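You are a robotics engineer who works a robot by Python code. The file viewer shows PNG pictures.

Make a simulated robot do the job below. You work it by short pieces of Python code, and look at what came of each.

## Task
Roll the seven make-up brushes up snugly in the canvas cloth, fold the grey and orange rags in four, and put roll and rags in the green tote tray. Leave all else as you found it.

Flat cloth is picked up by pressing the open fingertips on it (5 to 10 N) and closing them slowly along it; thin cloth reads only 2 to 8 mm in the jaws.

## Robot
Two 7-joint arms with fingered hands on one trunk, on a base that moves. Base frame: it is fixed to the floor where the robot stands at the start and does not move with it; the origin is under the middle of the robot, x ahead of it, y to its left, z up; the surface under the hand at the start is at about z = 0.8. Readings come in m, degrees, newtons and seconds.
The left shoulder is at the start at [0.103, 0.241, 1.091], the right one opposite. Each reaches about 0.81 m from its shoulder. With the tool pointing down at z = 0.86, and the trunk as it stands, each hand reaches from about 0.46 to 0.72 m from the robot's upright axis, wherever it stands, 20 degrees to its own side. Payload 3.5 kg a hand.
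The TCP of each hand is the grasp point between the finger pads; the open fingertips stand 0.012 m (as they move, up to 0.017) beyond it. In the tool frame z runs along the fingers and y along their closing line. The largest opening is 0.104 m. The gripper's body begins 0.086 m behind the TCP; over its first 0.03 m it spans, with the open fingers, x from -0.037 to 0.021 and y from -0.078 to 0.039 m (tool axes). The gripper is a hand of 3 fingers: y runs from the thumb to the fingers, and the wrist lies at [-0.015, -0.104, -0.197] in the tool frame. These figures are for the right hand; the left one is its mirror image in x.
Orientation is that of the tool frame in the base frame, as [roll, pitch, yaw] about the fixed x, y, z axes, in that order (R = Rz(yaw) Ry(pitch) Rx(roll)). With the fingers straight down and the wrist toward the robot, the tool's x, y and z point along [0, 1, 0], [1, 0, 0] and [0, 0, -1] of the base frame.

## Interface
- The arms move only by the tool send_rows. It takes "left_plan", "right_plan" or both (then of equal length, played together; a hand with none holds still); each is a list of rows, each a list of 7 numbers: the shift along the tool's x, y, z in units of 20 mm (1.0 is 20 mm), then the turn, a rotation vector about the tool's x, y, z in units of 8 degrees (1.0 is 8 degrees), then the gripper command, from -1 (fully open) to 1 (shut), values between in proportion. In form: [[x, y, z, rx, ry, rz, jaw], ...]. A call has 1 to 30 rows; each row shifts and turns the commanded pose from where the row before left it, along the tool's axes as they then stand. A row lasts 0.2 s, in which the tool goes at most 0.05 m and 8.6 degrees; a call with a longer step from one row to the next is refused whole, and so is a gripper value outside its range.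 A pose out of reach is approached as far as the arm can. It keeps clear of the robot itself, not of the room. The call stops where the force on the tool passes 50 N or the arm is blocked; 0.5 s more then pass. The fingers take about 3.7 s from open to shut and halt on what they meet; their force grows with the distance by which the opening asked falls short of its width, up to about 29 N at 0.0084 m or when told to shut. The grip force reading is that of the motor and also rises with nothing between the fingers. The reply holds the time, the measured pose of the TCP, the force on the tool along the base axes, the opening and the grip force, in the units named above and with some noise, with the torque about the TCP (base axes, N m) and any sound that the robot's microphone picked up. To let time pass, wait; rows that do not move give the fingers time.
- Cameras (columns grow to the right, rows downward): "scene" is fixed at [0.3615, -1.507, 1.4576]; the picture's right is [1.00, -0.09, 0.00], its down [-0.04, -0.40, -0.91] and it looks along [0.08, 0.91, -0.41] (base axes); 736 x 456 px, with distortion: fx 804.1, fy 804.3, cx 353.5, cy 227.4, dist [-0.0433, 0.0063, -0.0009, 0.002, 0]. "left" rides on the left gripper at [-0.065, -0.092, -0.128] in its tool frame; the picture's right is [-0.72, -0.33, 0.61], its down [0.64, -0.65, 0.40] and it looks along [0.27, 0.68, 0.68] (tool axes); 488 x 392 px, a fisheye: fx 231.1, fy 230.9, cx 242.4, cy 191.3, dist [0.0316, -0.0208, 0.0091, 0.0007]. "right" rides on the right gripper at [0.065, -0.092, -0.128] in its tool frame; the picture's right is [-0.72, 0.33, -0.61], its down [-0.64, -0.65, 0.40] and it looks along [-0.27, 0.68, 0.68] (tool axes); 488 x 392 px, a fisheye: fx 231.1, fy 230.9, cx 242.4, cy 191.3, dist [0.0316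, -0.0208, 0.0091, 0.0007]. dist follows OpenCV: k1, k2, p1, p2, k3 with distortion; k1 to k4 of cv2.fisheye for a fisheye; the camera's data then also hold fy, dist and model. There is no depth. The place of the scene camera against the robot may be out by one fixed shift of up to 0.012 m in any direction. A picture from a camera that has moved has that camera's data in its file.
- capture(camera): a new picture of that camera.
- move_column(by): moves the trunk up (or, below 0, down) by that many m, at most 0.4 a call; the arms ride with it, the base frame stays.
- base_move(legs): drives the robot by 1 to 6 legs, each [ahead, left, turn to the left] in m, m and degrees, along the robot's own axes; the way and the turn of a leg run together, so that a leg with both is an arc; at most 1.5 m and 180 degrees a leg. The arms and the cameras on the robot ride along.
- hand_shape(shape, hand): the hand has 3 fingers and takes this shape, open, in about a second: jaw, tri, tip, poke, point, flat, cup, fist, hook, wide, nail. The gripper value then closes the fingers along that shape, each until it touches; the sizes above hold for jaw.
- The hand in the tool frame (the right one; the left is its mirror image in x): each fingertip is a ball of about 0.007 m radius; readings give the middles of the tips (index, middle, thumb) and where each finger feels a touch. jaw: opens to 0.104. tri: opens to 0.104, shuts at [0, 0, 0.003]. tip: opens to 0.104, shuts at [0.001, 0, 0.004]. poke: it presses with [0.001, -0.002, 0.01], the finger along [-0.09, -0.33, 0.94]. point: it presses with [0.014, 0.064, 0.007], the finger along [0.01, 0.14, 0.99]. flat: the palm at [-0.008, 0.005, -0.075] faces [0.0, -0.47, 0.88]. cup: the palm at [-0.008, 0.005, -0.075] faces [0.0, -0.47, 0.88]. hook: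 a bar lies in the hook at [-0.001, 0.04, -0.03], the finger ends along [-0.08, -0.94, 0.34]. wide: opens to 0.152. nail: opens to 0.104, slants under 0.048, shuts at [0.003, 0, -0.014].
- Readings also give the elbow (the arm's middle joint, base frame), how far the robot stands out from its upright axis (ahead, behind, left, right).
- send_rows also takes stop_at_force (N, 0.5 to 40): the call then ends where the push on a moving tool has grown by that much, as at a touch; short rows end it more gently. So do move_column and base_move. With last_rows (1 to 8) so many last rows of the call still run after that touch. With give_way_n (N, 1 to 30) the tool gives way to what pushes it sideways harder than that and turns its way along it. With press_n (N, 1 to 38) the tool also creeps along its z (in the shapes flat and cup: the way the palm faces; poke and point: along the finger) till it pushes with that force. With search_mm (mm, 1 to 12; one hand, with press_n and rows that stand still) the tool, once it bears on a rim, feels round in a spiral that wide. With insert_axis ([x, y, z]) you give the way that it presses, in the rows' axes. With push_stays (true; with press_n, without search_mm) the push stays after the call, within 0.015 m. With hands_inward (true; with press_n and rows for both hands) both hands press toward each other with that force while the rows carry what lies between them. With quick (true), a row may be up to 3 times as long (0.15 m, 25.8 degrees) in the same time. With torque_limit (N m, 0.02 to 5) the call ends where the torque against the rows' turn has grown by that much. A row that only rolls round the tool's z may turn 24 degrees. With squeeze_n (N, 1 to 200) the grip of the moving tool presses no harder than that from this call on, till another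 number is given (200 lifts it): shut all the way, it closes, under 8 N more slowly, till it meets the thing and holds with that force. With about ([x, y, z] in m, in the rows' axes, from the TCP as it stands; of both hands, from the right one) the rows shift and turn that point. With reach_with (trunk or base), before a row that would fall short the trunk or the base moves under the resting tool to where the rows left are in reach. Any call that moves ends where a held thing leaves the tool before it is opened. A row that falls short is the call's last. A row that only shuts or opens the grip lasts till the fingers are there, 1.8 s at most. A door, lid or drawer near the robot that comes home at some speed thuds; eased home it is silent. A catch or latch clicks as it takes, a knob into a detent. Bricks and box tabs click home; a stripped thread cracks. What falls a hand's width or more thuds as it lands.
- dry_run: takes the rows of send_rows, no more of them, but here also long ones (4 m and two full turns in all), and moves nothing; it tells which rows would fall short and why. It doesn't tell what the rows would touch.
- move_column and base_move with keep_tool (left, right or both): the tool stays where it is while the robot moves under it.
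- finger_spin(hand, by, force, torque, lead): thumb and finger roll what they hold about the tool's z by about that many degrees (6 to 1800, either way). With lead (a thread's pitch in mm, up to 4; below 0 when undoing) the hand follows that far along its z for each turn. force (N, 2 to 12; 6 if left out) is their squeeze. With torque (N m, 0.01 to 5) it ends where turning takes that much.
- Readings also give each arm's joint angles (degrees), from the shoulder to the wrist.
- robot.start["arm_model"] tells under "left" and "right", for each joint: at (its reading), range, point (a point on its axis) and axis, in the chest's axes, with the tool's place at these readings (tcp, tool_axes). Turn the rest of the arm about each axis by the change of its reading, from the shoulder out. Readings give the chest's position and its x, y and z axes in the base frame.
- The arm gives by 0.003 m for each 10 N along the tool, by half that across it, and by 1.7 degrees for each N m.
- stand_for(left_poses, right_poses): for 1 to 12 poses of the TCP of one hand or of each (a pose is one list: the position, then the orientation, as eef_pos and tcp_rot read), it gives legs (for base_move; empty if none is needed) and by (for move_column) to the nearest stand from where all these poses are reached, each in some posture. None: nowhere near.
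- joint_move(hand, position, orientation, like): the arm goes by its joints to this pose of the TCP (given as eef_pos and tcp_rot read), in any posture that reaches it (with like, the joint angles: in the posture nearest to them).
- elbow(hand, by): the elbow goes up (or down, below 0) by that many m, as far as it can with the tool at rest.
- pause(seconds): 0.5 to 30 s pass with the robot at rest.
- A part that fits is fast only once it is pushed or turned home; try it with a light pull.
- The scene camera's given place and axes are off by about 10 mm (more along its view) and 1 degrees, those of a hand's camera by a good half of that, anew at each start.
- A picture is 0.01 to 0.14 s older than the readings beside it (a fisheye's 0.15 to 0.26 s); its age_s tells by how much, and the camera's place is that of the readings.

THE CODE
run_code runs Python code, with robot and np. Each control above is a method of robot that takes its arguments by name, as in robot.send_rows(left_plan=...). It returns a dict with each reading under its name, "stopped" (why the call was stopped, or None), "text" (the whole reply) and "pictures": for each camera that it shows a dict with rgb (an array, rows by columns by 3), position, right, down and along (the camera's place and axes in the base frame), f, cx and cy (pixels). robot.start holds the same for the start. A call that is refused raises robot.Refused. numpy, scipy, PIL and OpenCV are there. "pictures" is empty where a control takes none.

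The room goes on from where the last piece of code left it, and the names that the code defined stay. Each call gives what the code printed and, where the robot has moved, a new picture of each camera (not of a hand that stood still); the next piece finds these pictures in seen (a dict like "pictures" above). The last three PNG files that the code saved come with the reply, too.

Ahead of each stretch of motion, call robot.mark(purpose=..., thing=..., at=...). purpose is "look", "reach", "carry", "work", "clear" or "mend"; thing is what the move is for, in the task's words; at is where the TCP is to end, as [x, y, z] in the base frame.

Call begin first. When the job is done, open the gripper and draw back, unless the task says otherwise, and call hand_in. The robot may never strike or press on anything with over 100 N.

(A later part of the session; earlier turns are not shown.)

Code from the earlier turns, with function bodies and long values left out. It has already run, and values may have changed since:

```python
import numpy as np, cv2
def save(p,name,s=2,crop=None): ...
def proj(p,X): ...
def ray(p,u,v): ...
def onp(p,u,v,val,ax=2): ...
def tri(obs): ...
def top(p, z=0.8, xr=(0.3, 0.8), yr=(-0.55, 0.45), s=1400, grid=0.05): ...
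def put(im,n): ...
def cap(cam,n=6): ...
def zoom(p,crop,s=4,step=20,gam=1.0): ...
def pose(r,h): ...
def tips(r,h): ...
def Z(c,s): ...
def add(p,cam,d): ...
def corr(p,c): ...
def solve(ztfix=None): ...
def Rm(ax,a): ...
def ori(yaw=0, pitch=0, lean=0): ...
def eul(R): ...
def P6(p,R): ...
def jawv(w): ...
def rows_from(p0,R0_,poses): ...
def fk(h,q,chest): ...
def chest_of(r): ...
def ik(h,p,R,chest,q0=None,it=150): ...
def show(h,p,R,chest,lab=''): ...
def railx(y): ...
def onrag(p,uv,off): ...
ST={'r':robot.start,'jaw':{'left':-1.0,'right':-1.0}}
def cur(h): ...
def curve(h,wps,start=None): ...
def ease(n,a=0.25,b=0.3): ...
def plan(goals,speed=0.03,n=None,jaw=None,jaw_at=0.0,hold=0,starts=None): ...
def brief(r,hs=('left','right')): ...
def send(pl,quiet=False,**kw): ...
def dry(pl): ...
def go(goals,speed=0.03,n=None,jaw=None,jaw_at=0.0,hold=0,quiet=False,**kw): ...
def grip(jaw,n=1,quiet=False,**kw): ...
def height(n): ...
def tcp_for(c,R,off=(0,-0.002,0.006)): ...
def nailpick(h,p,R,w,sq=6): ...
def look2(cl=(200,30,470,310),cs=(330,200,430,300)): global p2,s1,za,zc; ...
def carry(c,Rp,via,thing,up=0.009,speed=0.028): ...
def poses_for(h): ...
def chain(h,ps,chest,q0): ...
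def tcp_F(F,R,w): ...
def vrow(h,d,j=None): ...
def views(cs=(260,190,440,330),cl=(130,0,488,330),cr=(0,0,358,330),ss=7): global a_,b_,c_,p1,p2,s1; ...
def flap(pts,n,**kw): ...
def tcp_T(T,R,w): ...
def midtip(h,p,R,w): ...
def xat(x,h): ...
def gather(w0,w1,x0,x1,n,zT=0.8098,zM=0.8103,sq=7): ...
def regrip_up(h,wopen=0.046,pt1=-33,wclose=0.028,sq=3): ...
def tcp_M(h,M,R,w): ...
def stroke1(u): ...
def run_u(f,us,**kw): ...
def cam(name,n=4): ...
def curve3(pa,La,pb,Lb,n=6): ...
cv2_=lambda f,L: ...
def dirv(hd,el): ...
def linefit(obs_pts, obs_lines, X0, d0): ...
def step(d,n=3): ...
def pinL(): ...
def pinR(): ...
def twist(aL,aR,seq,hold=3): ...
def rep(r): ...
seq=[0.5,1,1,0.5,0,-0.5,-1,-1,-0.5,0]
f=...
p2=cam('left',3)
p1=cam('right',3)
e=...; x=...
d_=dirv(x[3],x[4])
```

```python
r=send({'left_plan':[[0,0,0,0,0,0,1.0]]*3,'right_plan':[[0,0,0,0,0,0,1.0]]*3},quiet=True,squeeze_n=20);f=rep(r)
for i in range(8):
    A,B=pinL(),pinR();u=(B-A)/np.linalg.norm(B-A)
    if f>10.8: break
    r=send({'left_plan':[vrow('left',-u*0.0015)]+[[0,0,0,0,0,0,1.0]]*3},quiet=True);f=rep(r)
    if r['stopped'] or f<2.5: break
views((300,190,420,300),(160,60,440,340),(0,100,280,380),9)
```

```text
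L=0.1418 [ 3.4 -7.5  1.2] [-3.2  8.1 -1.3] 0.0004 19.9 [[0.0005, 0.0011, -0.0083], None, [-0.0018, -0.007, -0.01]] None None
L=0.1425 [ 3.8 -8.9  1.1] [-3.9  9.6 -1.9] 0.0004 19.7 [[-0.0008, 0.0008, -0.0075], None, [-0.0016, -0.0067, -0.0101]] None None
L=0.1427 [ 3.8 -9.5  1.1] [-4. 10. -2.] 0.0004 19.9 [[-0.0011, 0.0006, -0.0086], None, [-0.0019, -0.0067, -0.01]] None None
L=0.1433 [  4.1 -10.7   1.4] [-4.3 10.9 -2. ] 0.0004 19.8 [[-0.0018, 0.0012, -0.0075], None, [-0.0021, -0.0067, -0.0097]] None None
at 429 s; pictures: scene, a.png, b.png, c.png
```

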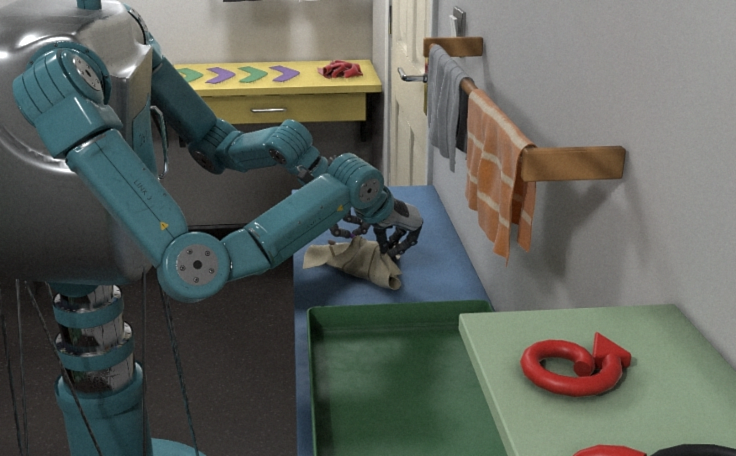

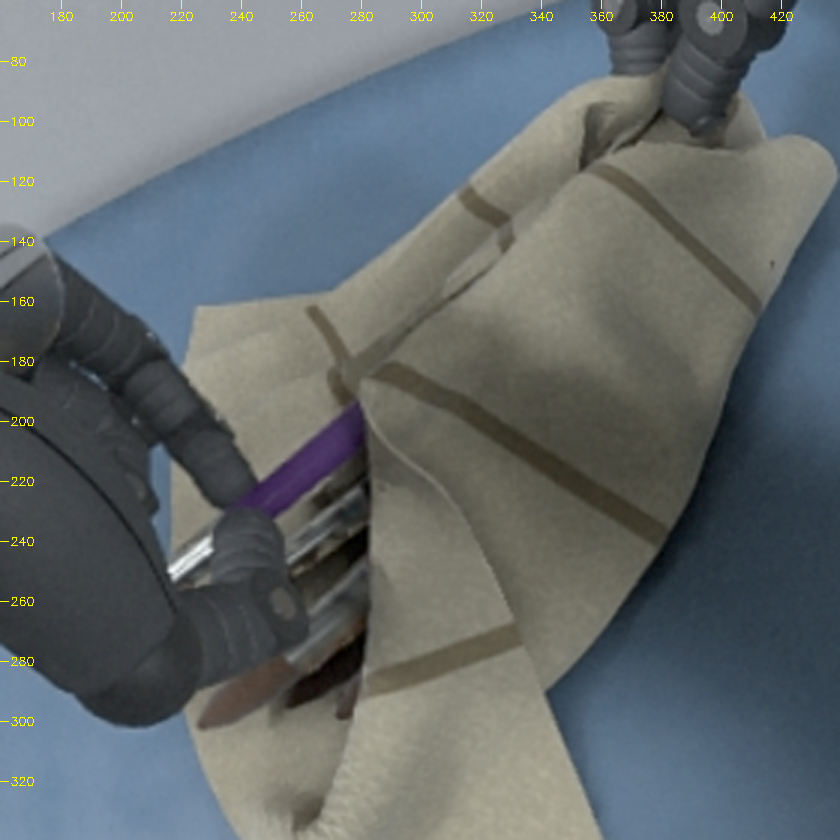

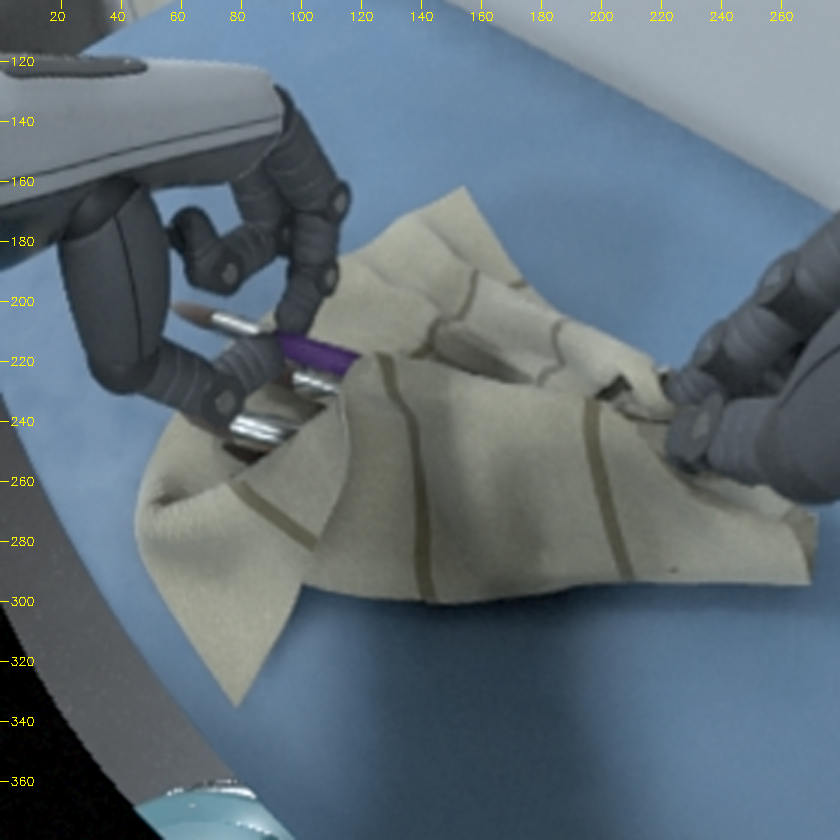

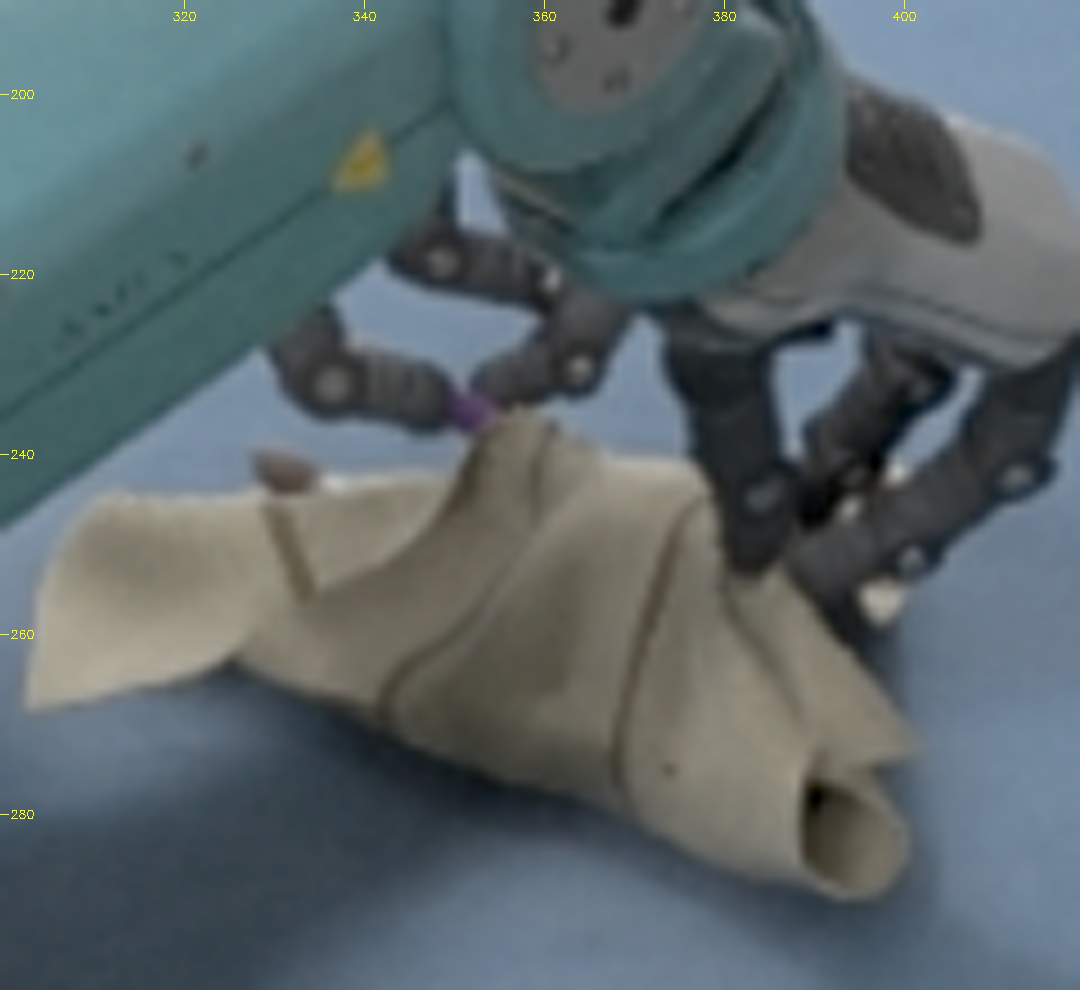

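```python
r=send({'left_plan':[[0,0,0,0,0,0,1.0]]*3,'right_plan':[[0,0,0,0,0,0,1.0]]*3},quiet=True,squeeze_n=24);f=rep(r)
for i in range(8):
    A,B=pinL(),pinR();u=(B-A)/np.linalg.norm(B-A)
    if f>15.5: break
    f0=f
    r=send({'left_plan':[vrow('left',-u*0.0015)]+[[0,0,0,0,0,0,1.0]]*3},quiet=True);f=rep(r)
    if r['stopped'] or f<2.5 or f<f0-1.5: break
views((300,190,420,300),(160,60,440,340),(0,100,280,380),9)
```

```text
L=0.1440 [  4.  -10.2   1.3] [-4.  10.3 -1.9] 0.0 23.5 [[-0.0006, 0.0012, -0.0084], None, [-0.0025, -0.0075, -0.01]] None None
L=0.1447 [  4.6 -10.5   1.7] [-4.4 10.9 -2.1] 0.0 24.3 [[-0.0003, 0.0016, -0.0084], None, [-0.0019, -0.0068, -0.0103]] None None
L=0.1452 [  4.9 -11.3   1.9] [-4.5 11.5 -2.2] 0.0 24.4 [[-0.0015, 0.0001, -0.0087], None, [-0.0022, -0.0067, -0.0099]] None None
L=0.1460 [  5.  -12.4   1.8] [-4.9 12.6 -2.4] 0.0 23.6 [[-0.001, 0.0009, -0.0086], None, [-0.0019, -0.0064, -0.0102]] None None
L=0.1465 [  5.6 -13.    2.2] [-5.2 13.2 -2.6] 0.0 24.1 [[-0.0013, 0.0015, -0.0077], None, [-0.0019, -0.0065, -0.0108]] None None
L=0.1473 [  5.6 -13.7   2.4] [-5.3 13.9 -2.8] 0.0 24.2 [[-0.0012, 0.0005, -0.0078], None, [-0.0016, -0.007, -0.0101]] None None
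L=0.1507 [  5.1 -12.6   1.9] [-4.6 12.7 -2.3] 0.0 23.5 [[-0.0011, 0.0001, -0.0076], None, [-0.0024, -0.0064, -0.0101]] None None
L=0.1512 [  5.  -13.1   2. ] [-4.5 13.  -2.2] 0.0 24.2 [[-0.0014, 0.0011, -0.0086], None, [-0.0019, -0.0071, -0.0104]] None None
L=0.1519 [  5.9 -13.9   2.7] [-4.8 14.4 -2.5] 0.0 24.2 [[-0.001, 0.001, -0.0082], None, [-0.0024, -0.007, -0.0093]] None None
at 440 s; pictures: scene, left, a.png, b.png, c.png
```

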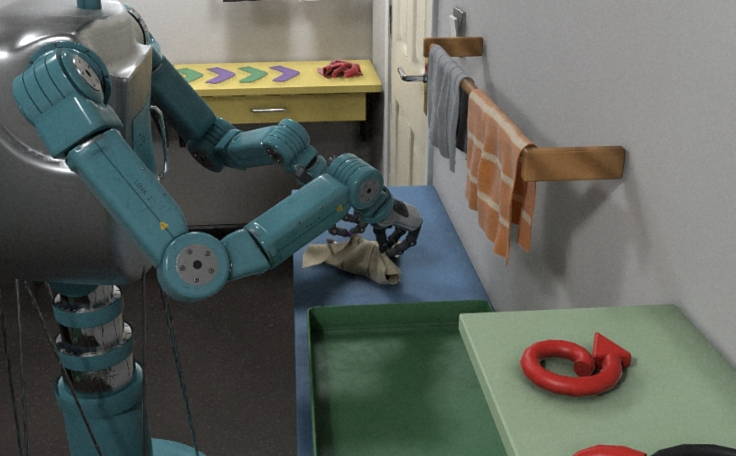

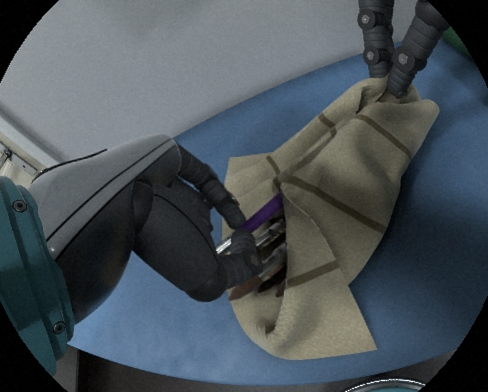

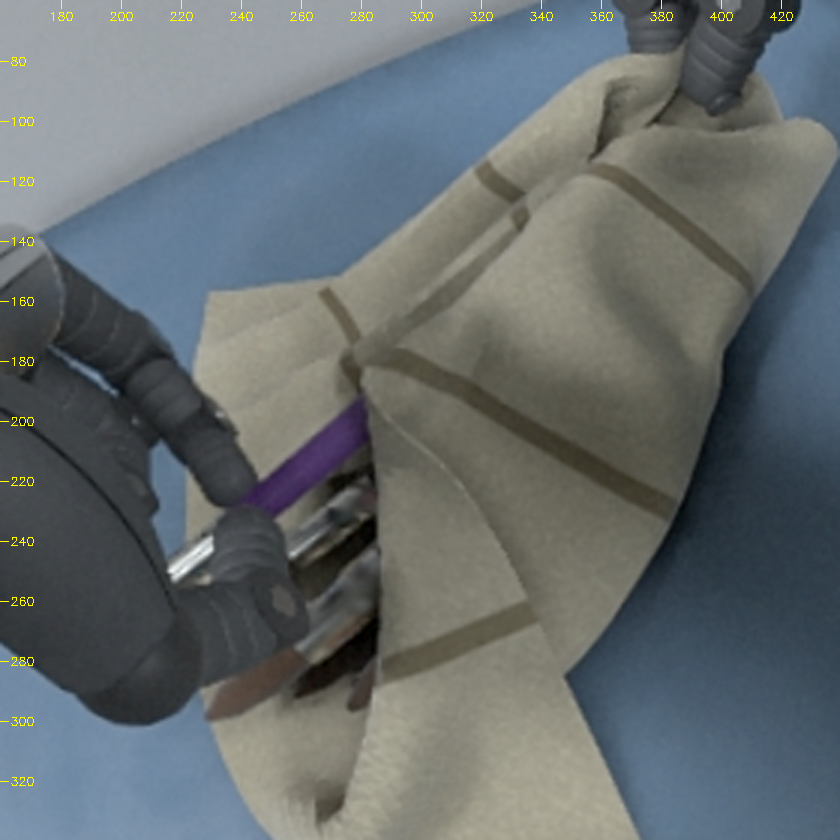

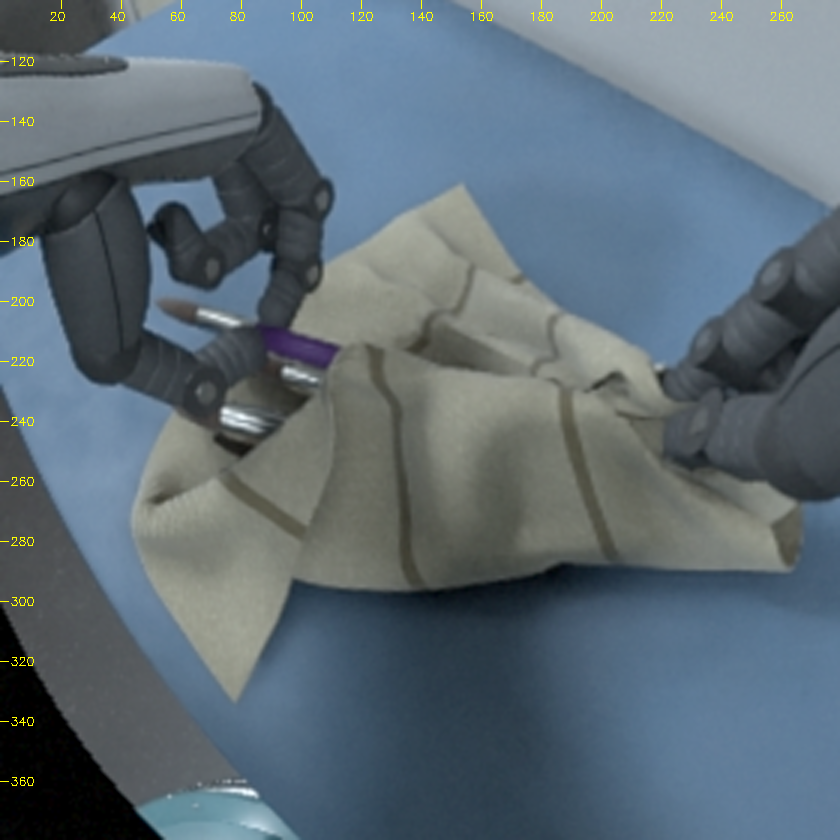

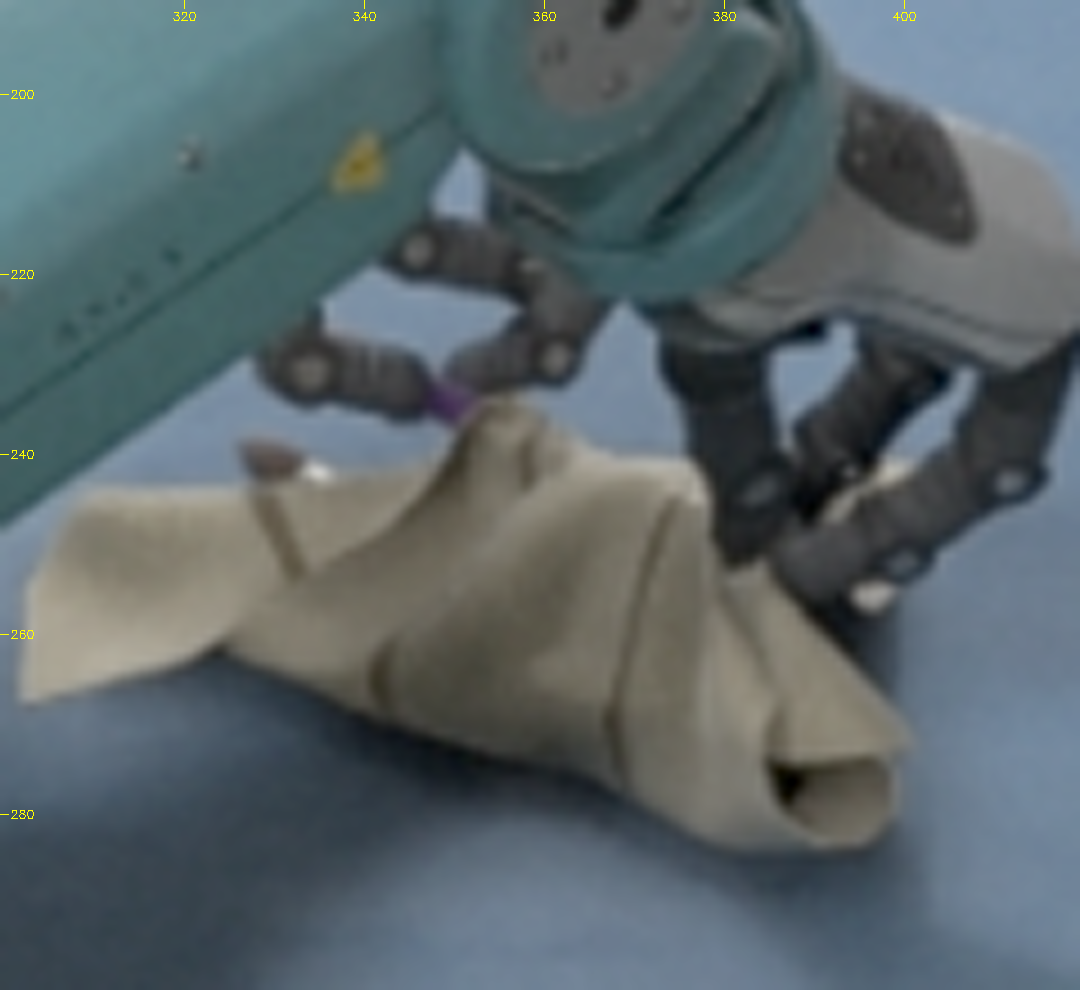

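```python
for i in range(10):
    A,B=pinL(),pinR();u=(B-A)/np.linalg.norm(B-A)
    if f>18.5: break
    f0=f
    r=send({'left_plan':[vrow('left',-u*0.0015)]+[[0,0,0,0,0,0,1.0]]*3},quiet=True);f=rep(r)
    if r['stopped'] or f<2.5 or f<f0-4: break
views((300,190,420,300),(160,60,440,340),(0,100,280,380),9)
```

```text
L=0.1525 [  6.  -14.    2.8] [-4.9 14.8 -2.4] 0.0 23.7 [[-0.0003, -0.0004, -0.0072], None, [-0.0026, -0.0069, -0.0097]] None None
L=0.1534 [  6.6 -14.6   2.9] [-5.8 16.7 -2.8] 0.0 24.2 [[-0.0019, -0.0001, -0.0076], None, [-0.0021, -0.0068, -0.0107]] None None
L=0.1546 [  6.3 -14.4   2.8] [-5.9 16.6 -2.9] 0.0 24.3 [[-0.0007, 0.0005, -0.0086], None, [-0.0022, -0.0069, -0.0098]] None None
L=0.1552 [  6.9 -14.4   3. ] [-6.2 17.7 -3.3] 0.0 24.2 [[-0.0011, 0.0006, -0.0081], None, [-0.0022, -0.0072, -0.0102]] None None
L=0.1559 [  7.4 -14.7   3.4] [-7.1 19.4 -3.5] 0.0 23.5 [[-0.0013, 0.0007, -0.0088], None, [-0.0026, -0.0072, -0.0092]] None None
L=0.1622 [  5.6 -13.7   2.4] [-5.6 14.3 -2.4] 0.0 24.5 [[-0.0008, 0.0014, -0.0083], None, [-0.0014, -0.0074, -0.01]] None None
L=0.1627 [  5.5 -13.8   2.4] [-5.6 13.9 -1.9] 0.0 23.6 [[-0.0009, 0.0011, -0.0077], None, [-0.0016, -0.0074, -0.0108]] None None
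L=0.1633 [  6.  -14.7   2.6] [-6.3 14.7 -2.1] 0.0 24.0 [[-0.001, 0.0012, -0.0082], None, [-0.0016, -0.007, -0.0102]] None None
L=0.1640 [  6.4 -14.2   2.5] [-6.3 15.9 -2. ] 0.0 24.4 [[-0.0007, 0.0001, -0.0078], None, [-0.0023, -0.0067, -0.0103]] None None
L=0.1641 [  7.  -14.2   3.2] [-7.2 17.5 -2.6] 0.0 24.3 [[-0.0011, 0.001, -0.0089], None, [-0.0016, -0.0066, -0.0106]] None None
at 453 s; pictures: scene, left, a.png, b.png, c.png
```

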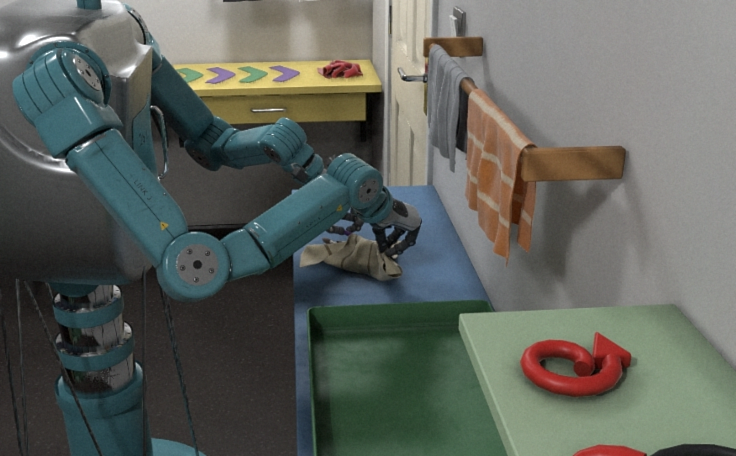

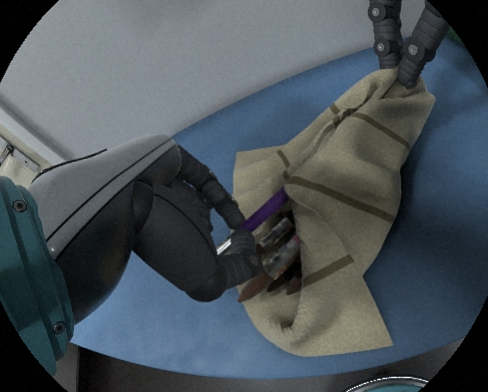

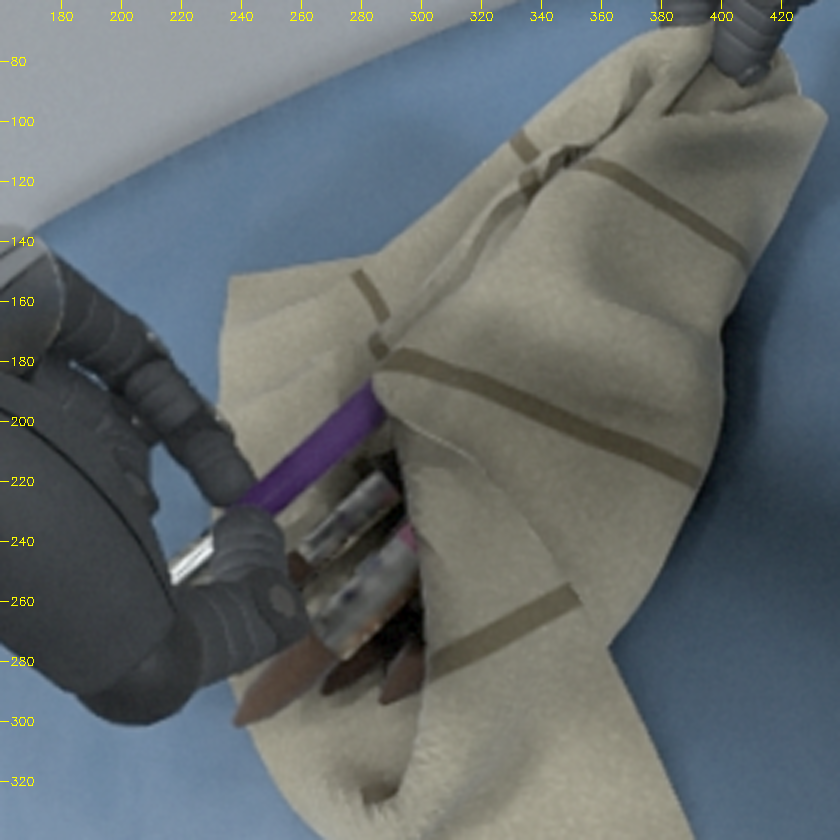

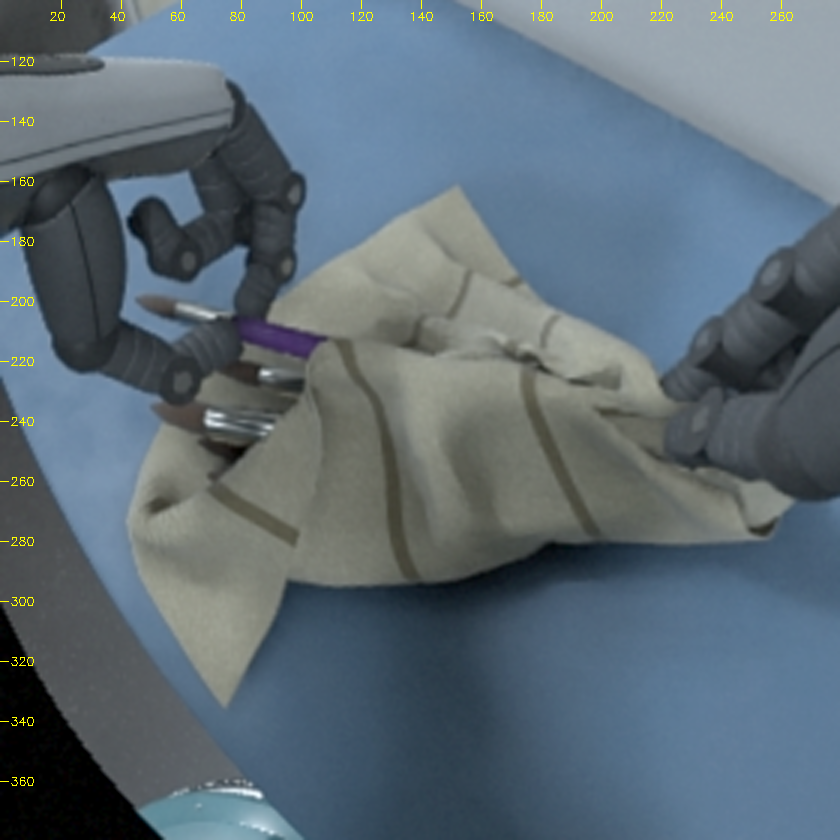

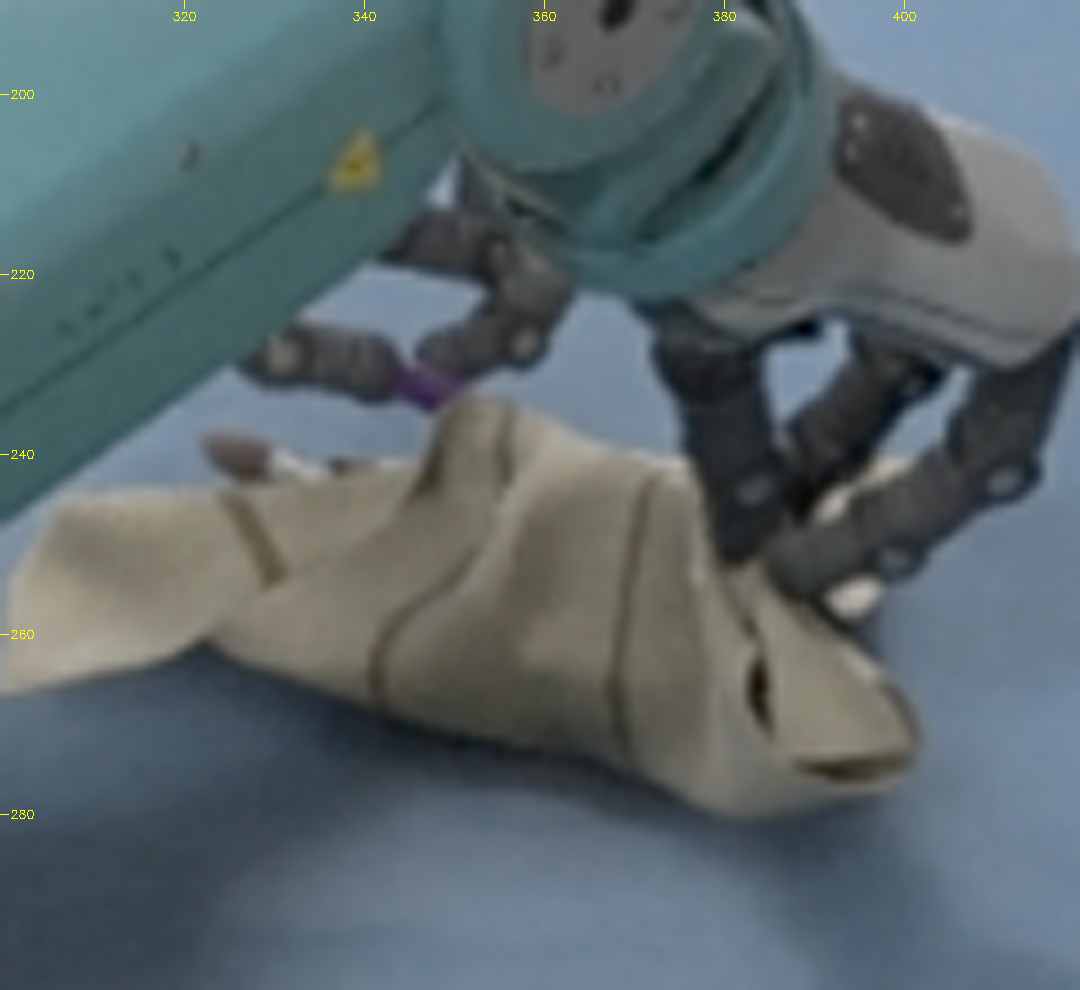

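```python
p2=cam('left',4);p1=cam('right',4)
put(zoom(p2,(305,50,425,170),8,gam=0.7),'a.png');put(zoom(p1,(130,170,250,290),8,gam=0.7),'b.png')
print(pinL(),pinR())
```

```text
[ 0.4949 -0.0697  0.8314] [ 0.5559 -0.2188  0.8626]
at 454 s; pictures: a.png, b.png
```

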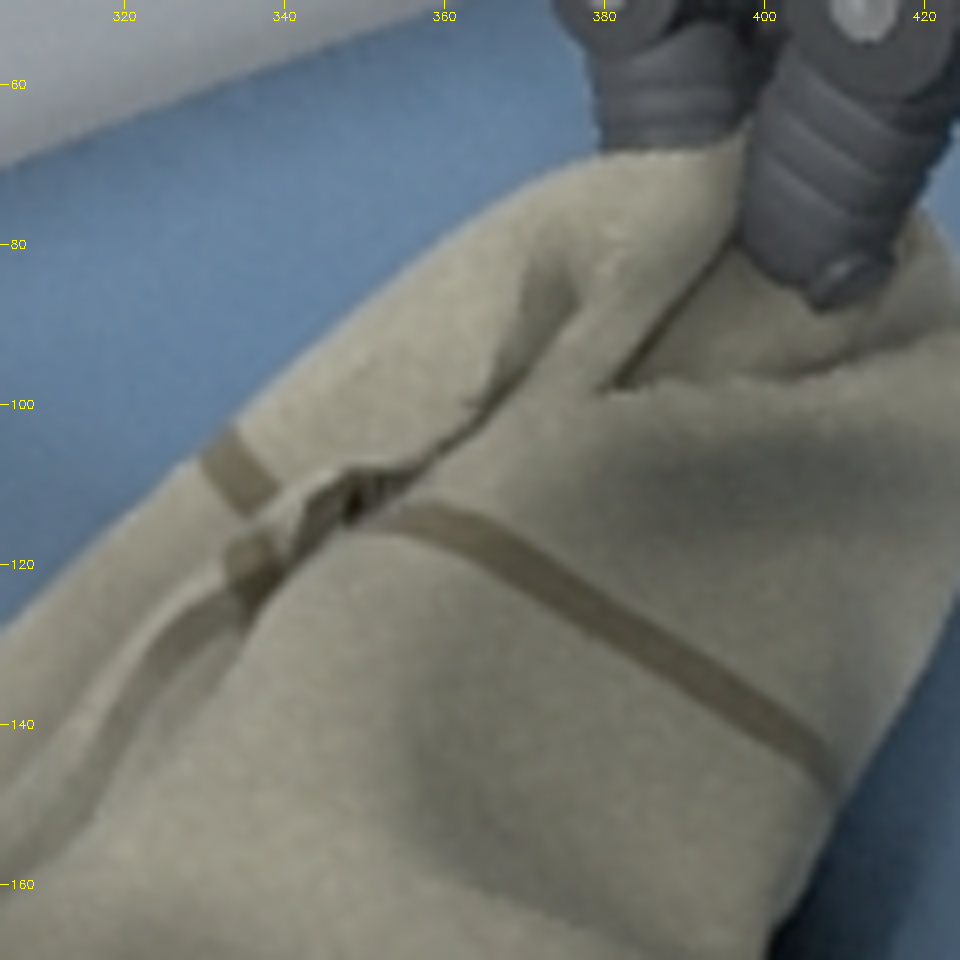

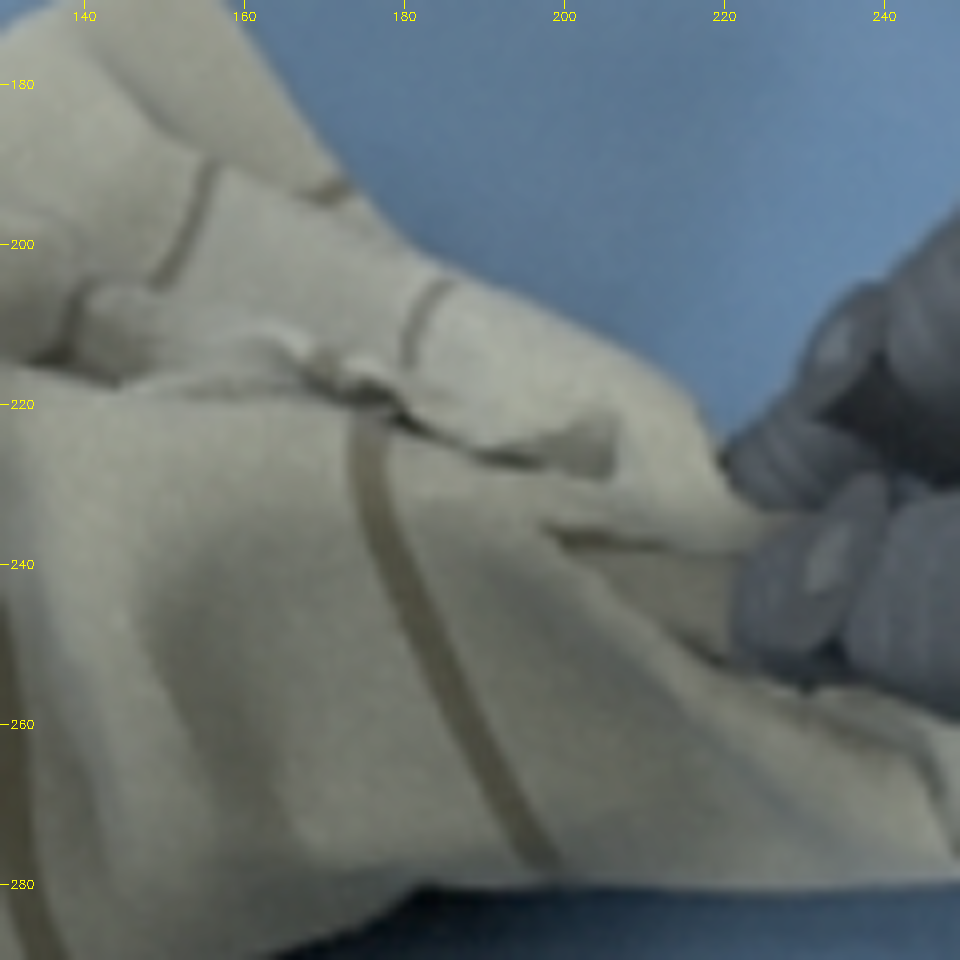

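```python
print('crumple',tri([(p2,349,111),(p1,177,219)]))
print('flap stripe',tri([(p2,354,114),(p1,175.5,222)]))
print('tail stripe top',tri([(p2,331,104.5),(p1,185,205)]))
print('flap mid stripe',tri([(p2,289,179),(p1,113,213)]))
A,B=pinL(),pinR();u=(B-A)/np.linalg.norm(B-A)
for s_ in [0,0.03,0.06,0.09,0.1,0.11,0.12,0.164]:
    X=A+s_*u;print(s_,X,proj(p2,X),proj(p1,X))
put(zoom(p2,(200,160,320,280),8,gam=0.7),'a.png');put(zoom(p1,(30,160,150,280),8,gam=0.7),'b.png')
```

```text
crumple (array([ 0.5462, -0.1692,  0.8542]), [array([-0.,  0.]), array([0., 0.])])
flap stripe (array([ 0.5425, -0.1706,  0.8541]), [array([-0.9, -0.6]), array([0. , 0.8])])
tail stripe top (array([ 0.5649, -0.1622,  0.8496]), [array([0.8, 0.5]), array([-0.1, -0.8])])
flap mid stripe (array([ 0.5152, -0.115 ,  0.8468]), [array([0.2, 0.2]), array([ 0. , -0.2])])
0 [ 0.4949 -0.0697  0.8314] [240.0895 236.7295] [ 77.9524 209.4711]
0.03 [ 0.506  -0.0969  0.8371] [271.0755 207.371 ] [ 98.0792 214.1408]
0.06 [ 0.5172 -0.1242  0.8428] [303.8241 175.3457] [121.6822 219.2571]
0.09 [ 0.5283 -0.1515  0.8485] [336.0647 142.7303] [149.1152 224.7416]
0.1 [ 0.5321 -0.1605  0.8504] [346.2954 132.1332] [159.1325 226.6261]
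0.11 [ 0.5358 -0.1696  0.8523] [356.1508 121.8031] [169.5767 228.5256]
0.12 [ 0.5395 -0.1787  0.8542] [365.5813 111.8012] [180.4315 230.4307]
0.164 [ 0.5559 -0.2187  0.8626] [401.4671  72.596 ] [232.2913 238.5917]
at 454 s; pictures: a.png, b.png
```

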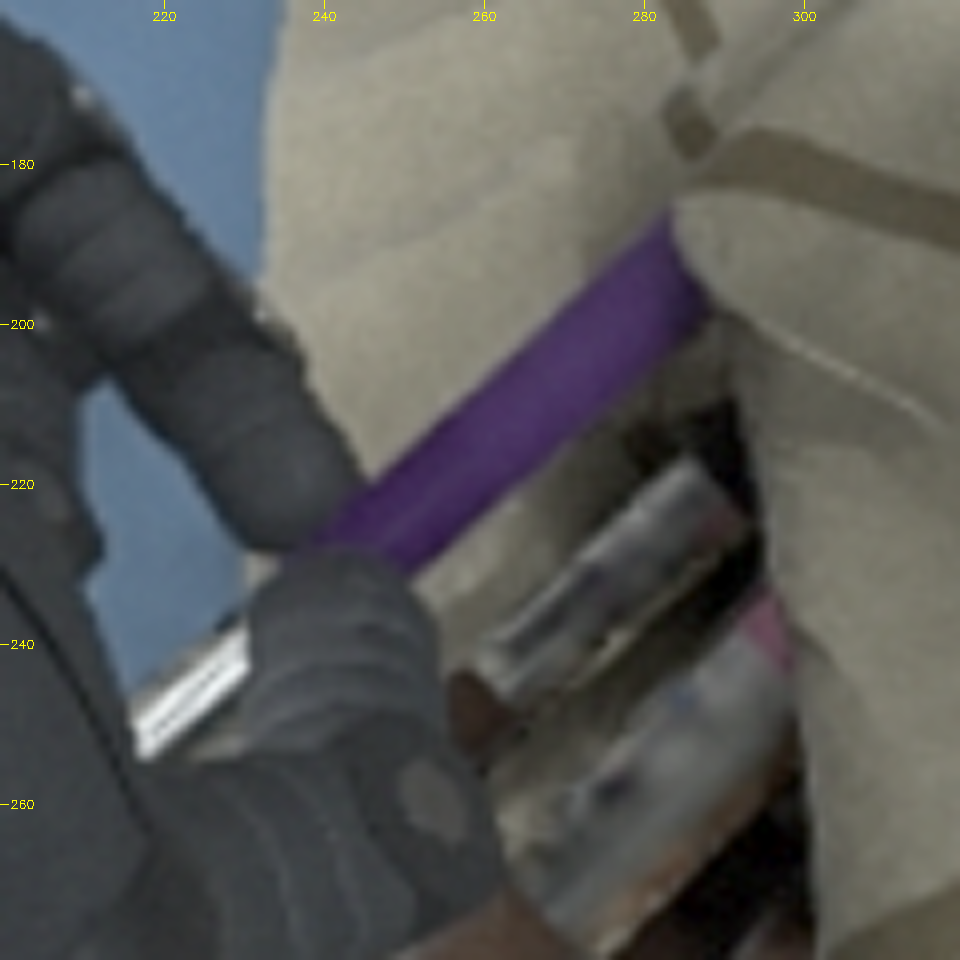

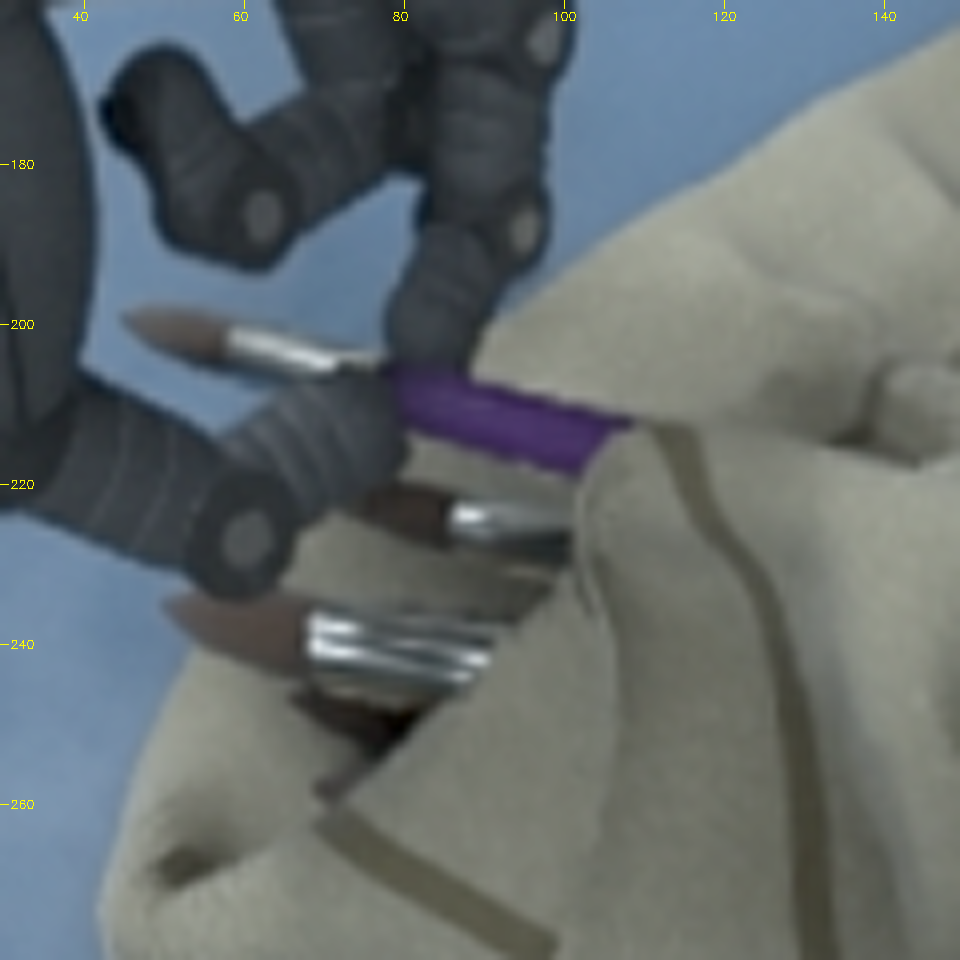

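```python
seq2=[1/3,2/3,1,1,2/3,1/3,0,-1/3,-2/3,-1,-1,-2/3,-1/3,0]
pl=twist(22,-20,seq2)
print(dry(pl).split('\n')[0])
r=send(pl,quiet=True);f=rep(r)
views((300,190,420,300),(160,40,440,320),(0,100,280,380),9)
```

```text
17 rows: every row is in reach
left fingertips at the last pose, as now bent (base frame): [[0.503, -0.064, 0.833], [0.489, -0.047, 0.876], [0.486, -0.069, 0.834]]
right fingertips at the last pose, as now bent (base frame): [[0.564, -0.22, 0.869], [0.565, -0.237, 0.861], [0.555, -0.229, 0.867]]
every row is in reach
L=0.1647 [  6.4 -14.2   3.2] [-6.2 16.2 -3.3] 0.0 23.9 [[-0.0012, 0.0009, -0.0071], None, [-0.0013, -0.0065, -0.009]] None None
at 458 s; pictures: scene, a.png, b.png, c.png
```

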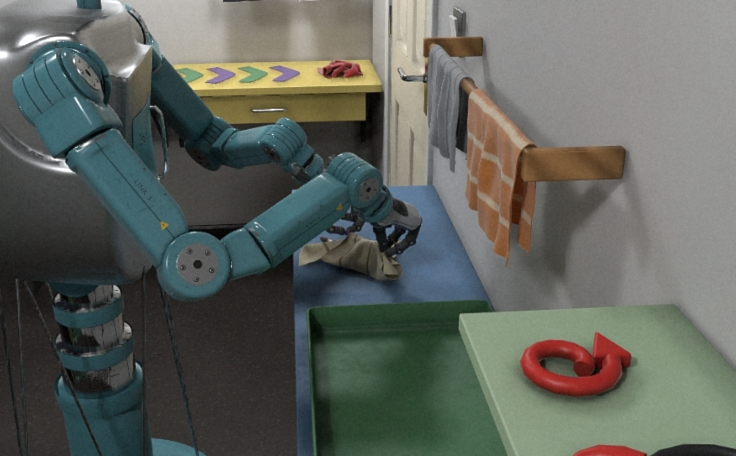

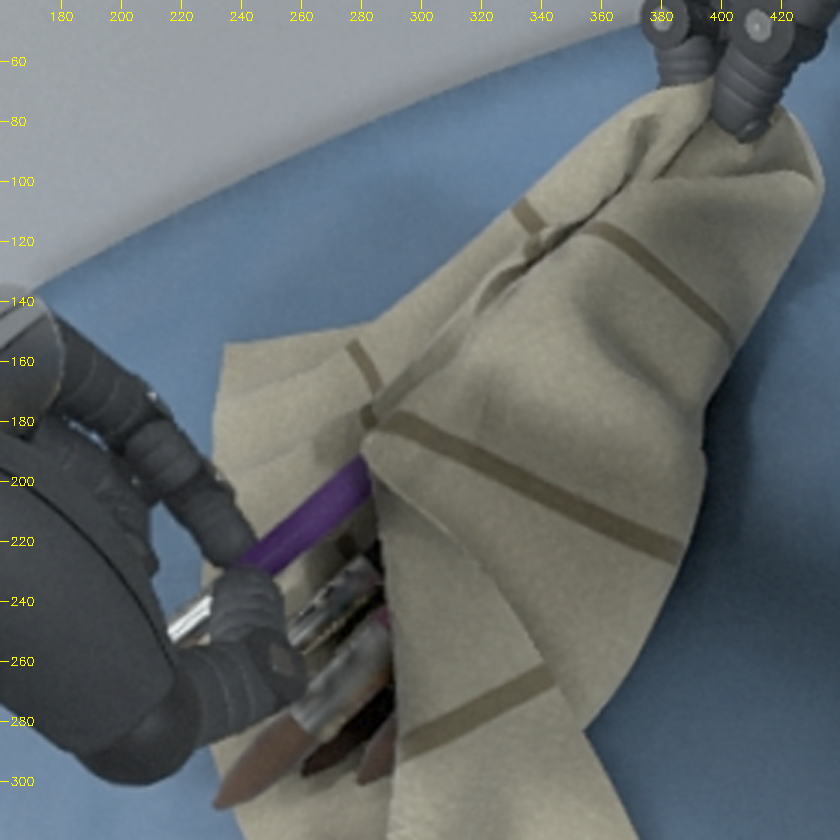

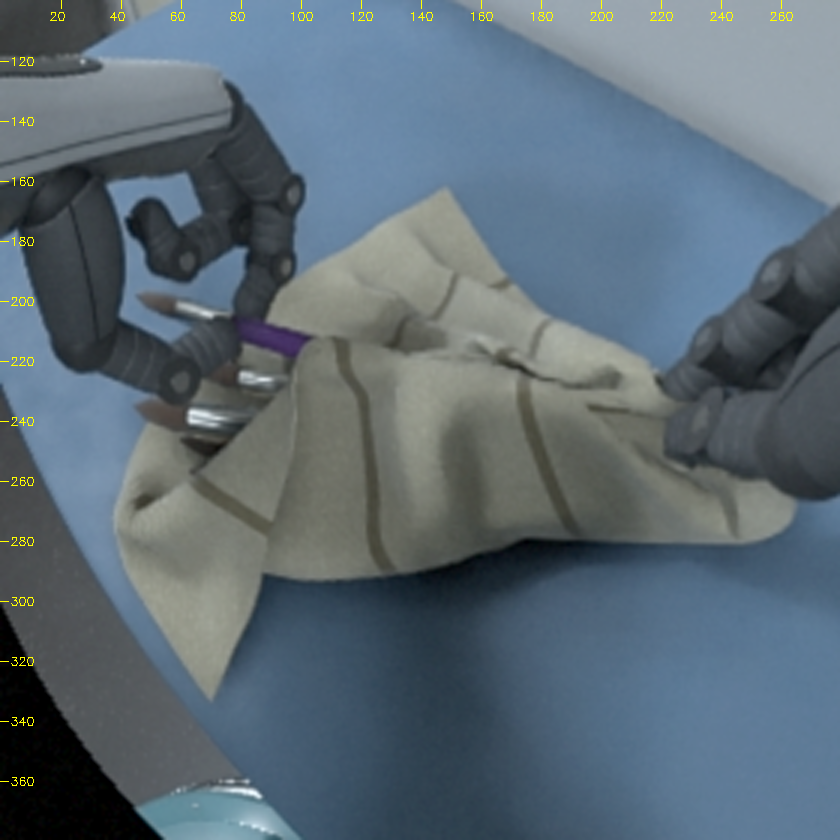

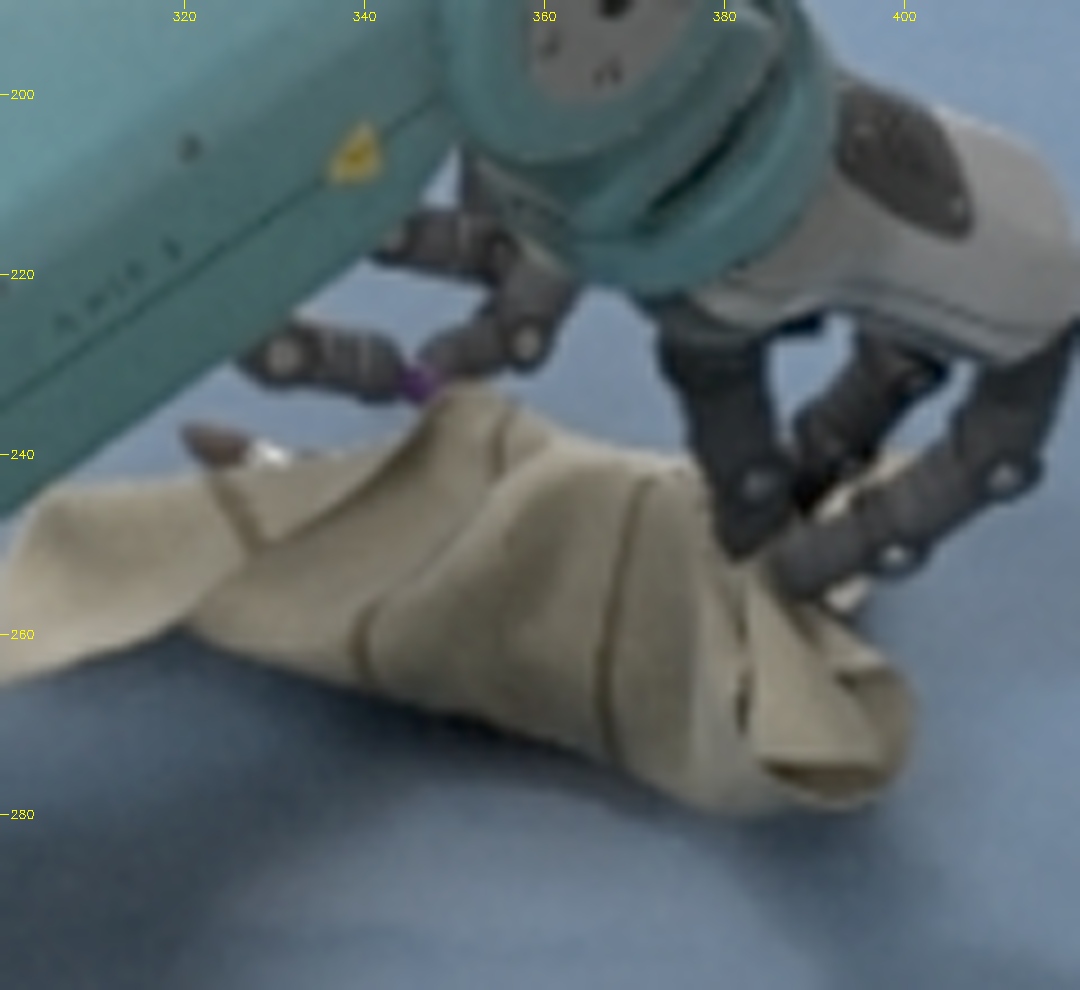

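```python
pR,RR=cur('right');pL,RL=cur('left')
A,B=pinL(),pinR();u=(B-A)/np.linalg.norm(B-A)
tgt=np.array([0.582,-0.192,0.842])
robot.mark(purpose='mend',thing='canvas cloth',at=[float(a) for a in tgt])
r=go({'right':[(pR-u*0.022,RR),(tgt,RR)]},speed=0.008,hold=2)
rep(r)
views((290,190,420,300),(160,40,440,320),(0,100,280,380),8)
```

```text
t=460.5 stopped=None
 r p=[ 0.5861 -0.1986  0.8436] rot=[-176.5, -27.9, 100.4] F=[-3.8, 3.3, 2.3] open=0.0000 ff=24.1 q=[ 43  14 -31  81  42 -65  25]
 extra {'left_mean force': [3.36, -2.59, -0.1], 'left_touch': [[-0.0039, 0.0021, -0.0091], None, [0.0001, -0.0065, -0.0097]], 'right_mean force': [-3.51, 3.59, 1.9], "right joints allow a turn about the tool's z of": [100.0, -70.0]}
L=0.1613 [ 3.2 -3.6 -0.4] [-4.3  3.2  1.6] 0.0 24.2 [[-0.0039, 0.0021, -0.0091], None, [0.0001, -0.0065, -0.0097]] None None
at 461 s; pictures: scene, right, left, a.png, b.png, c.png
```

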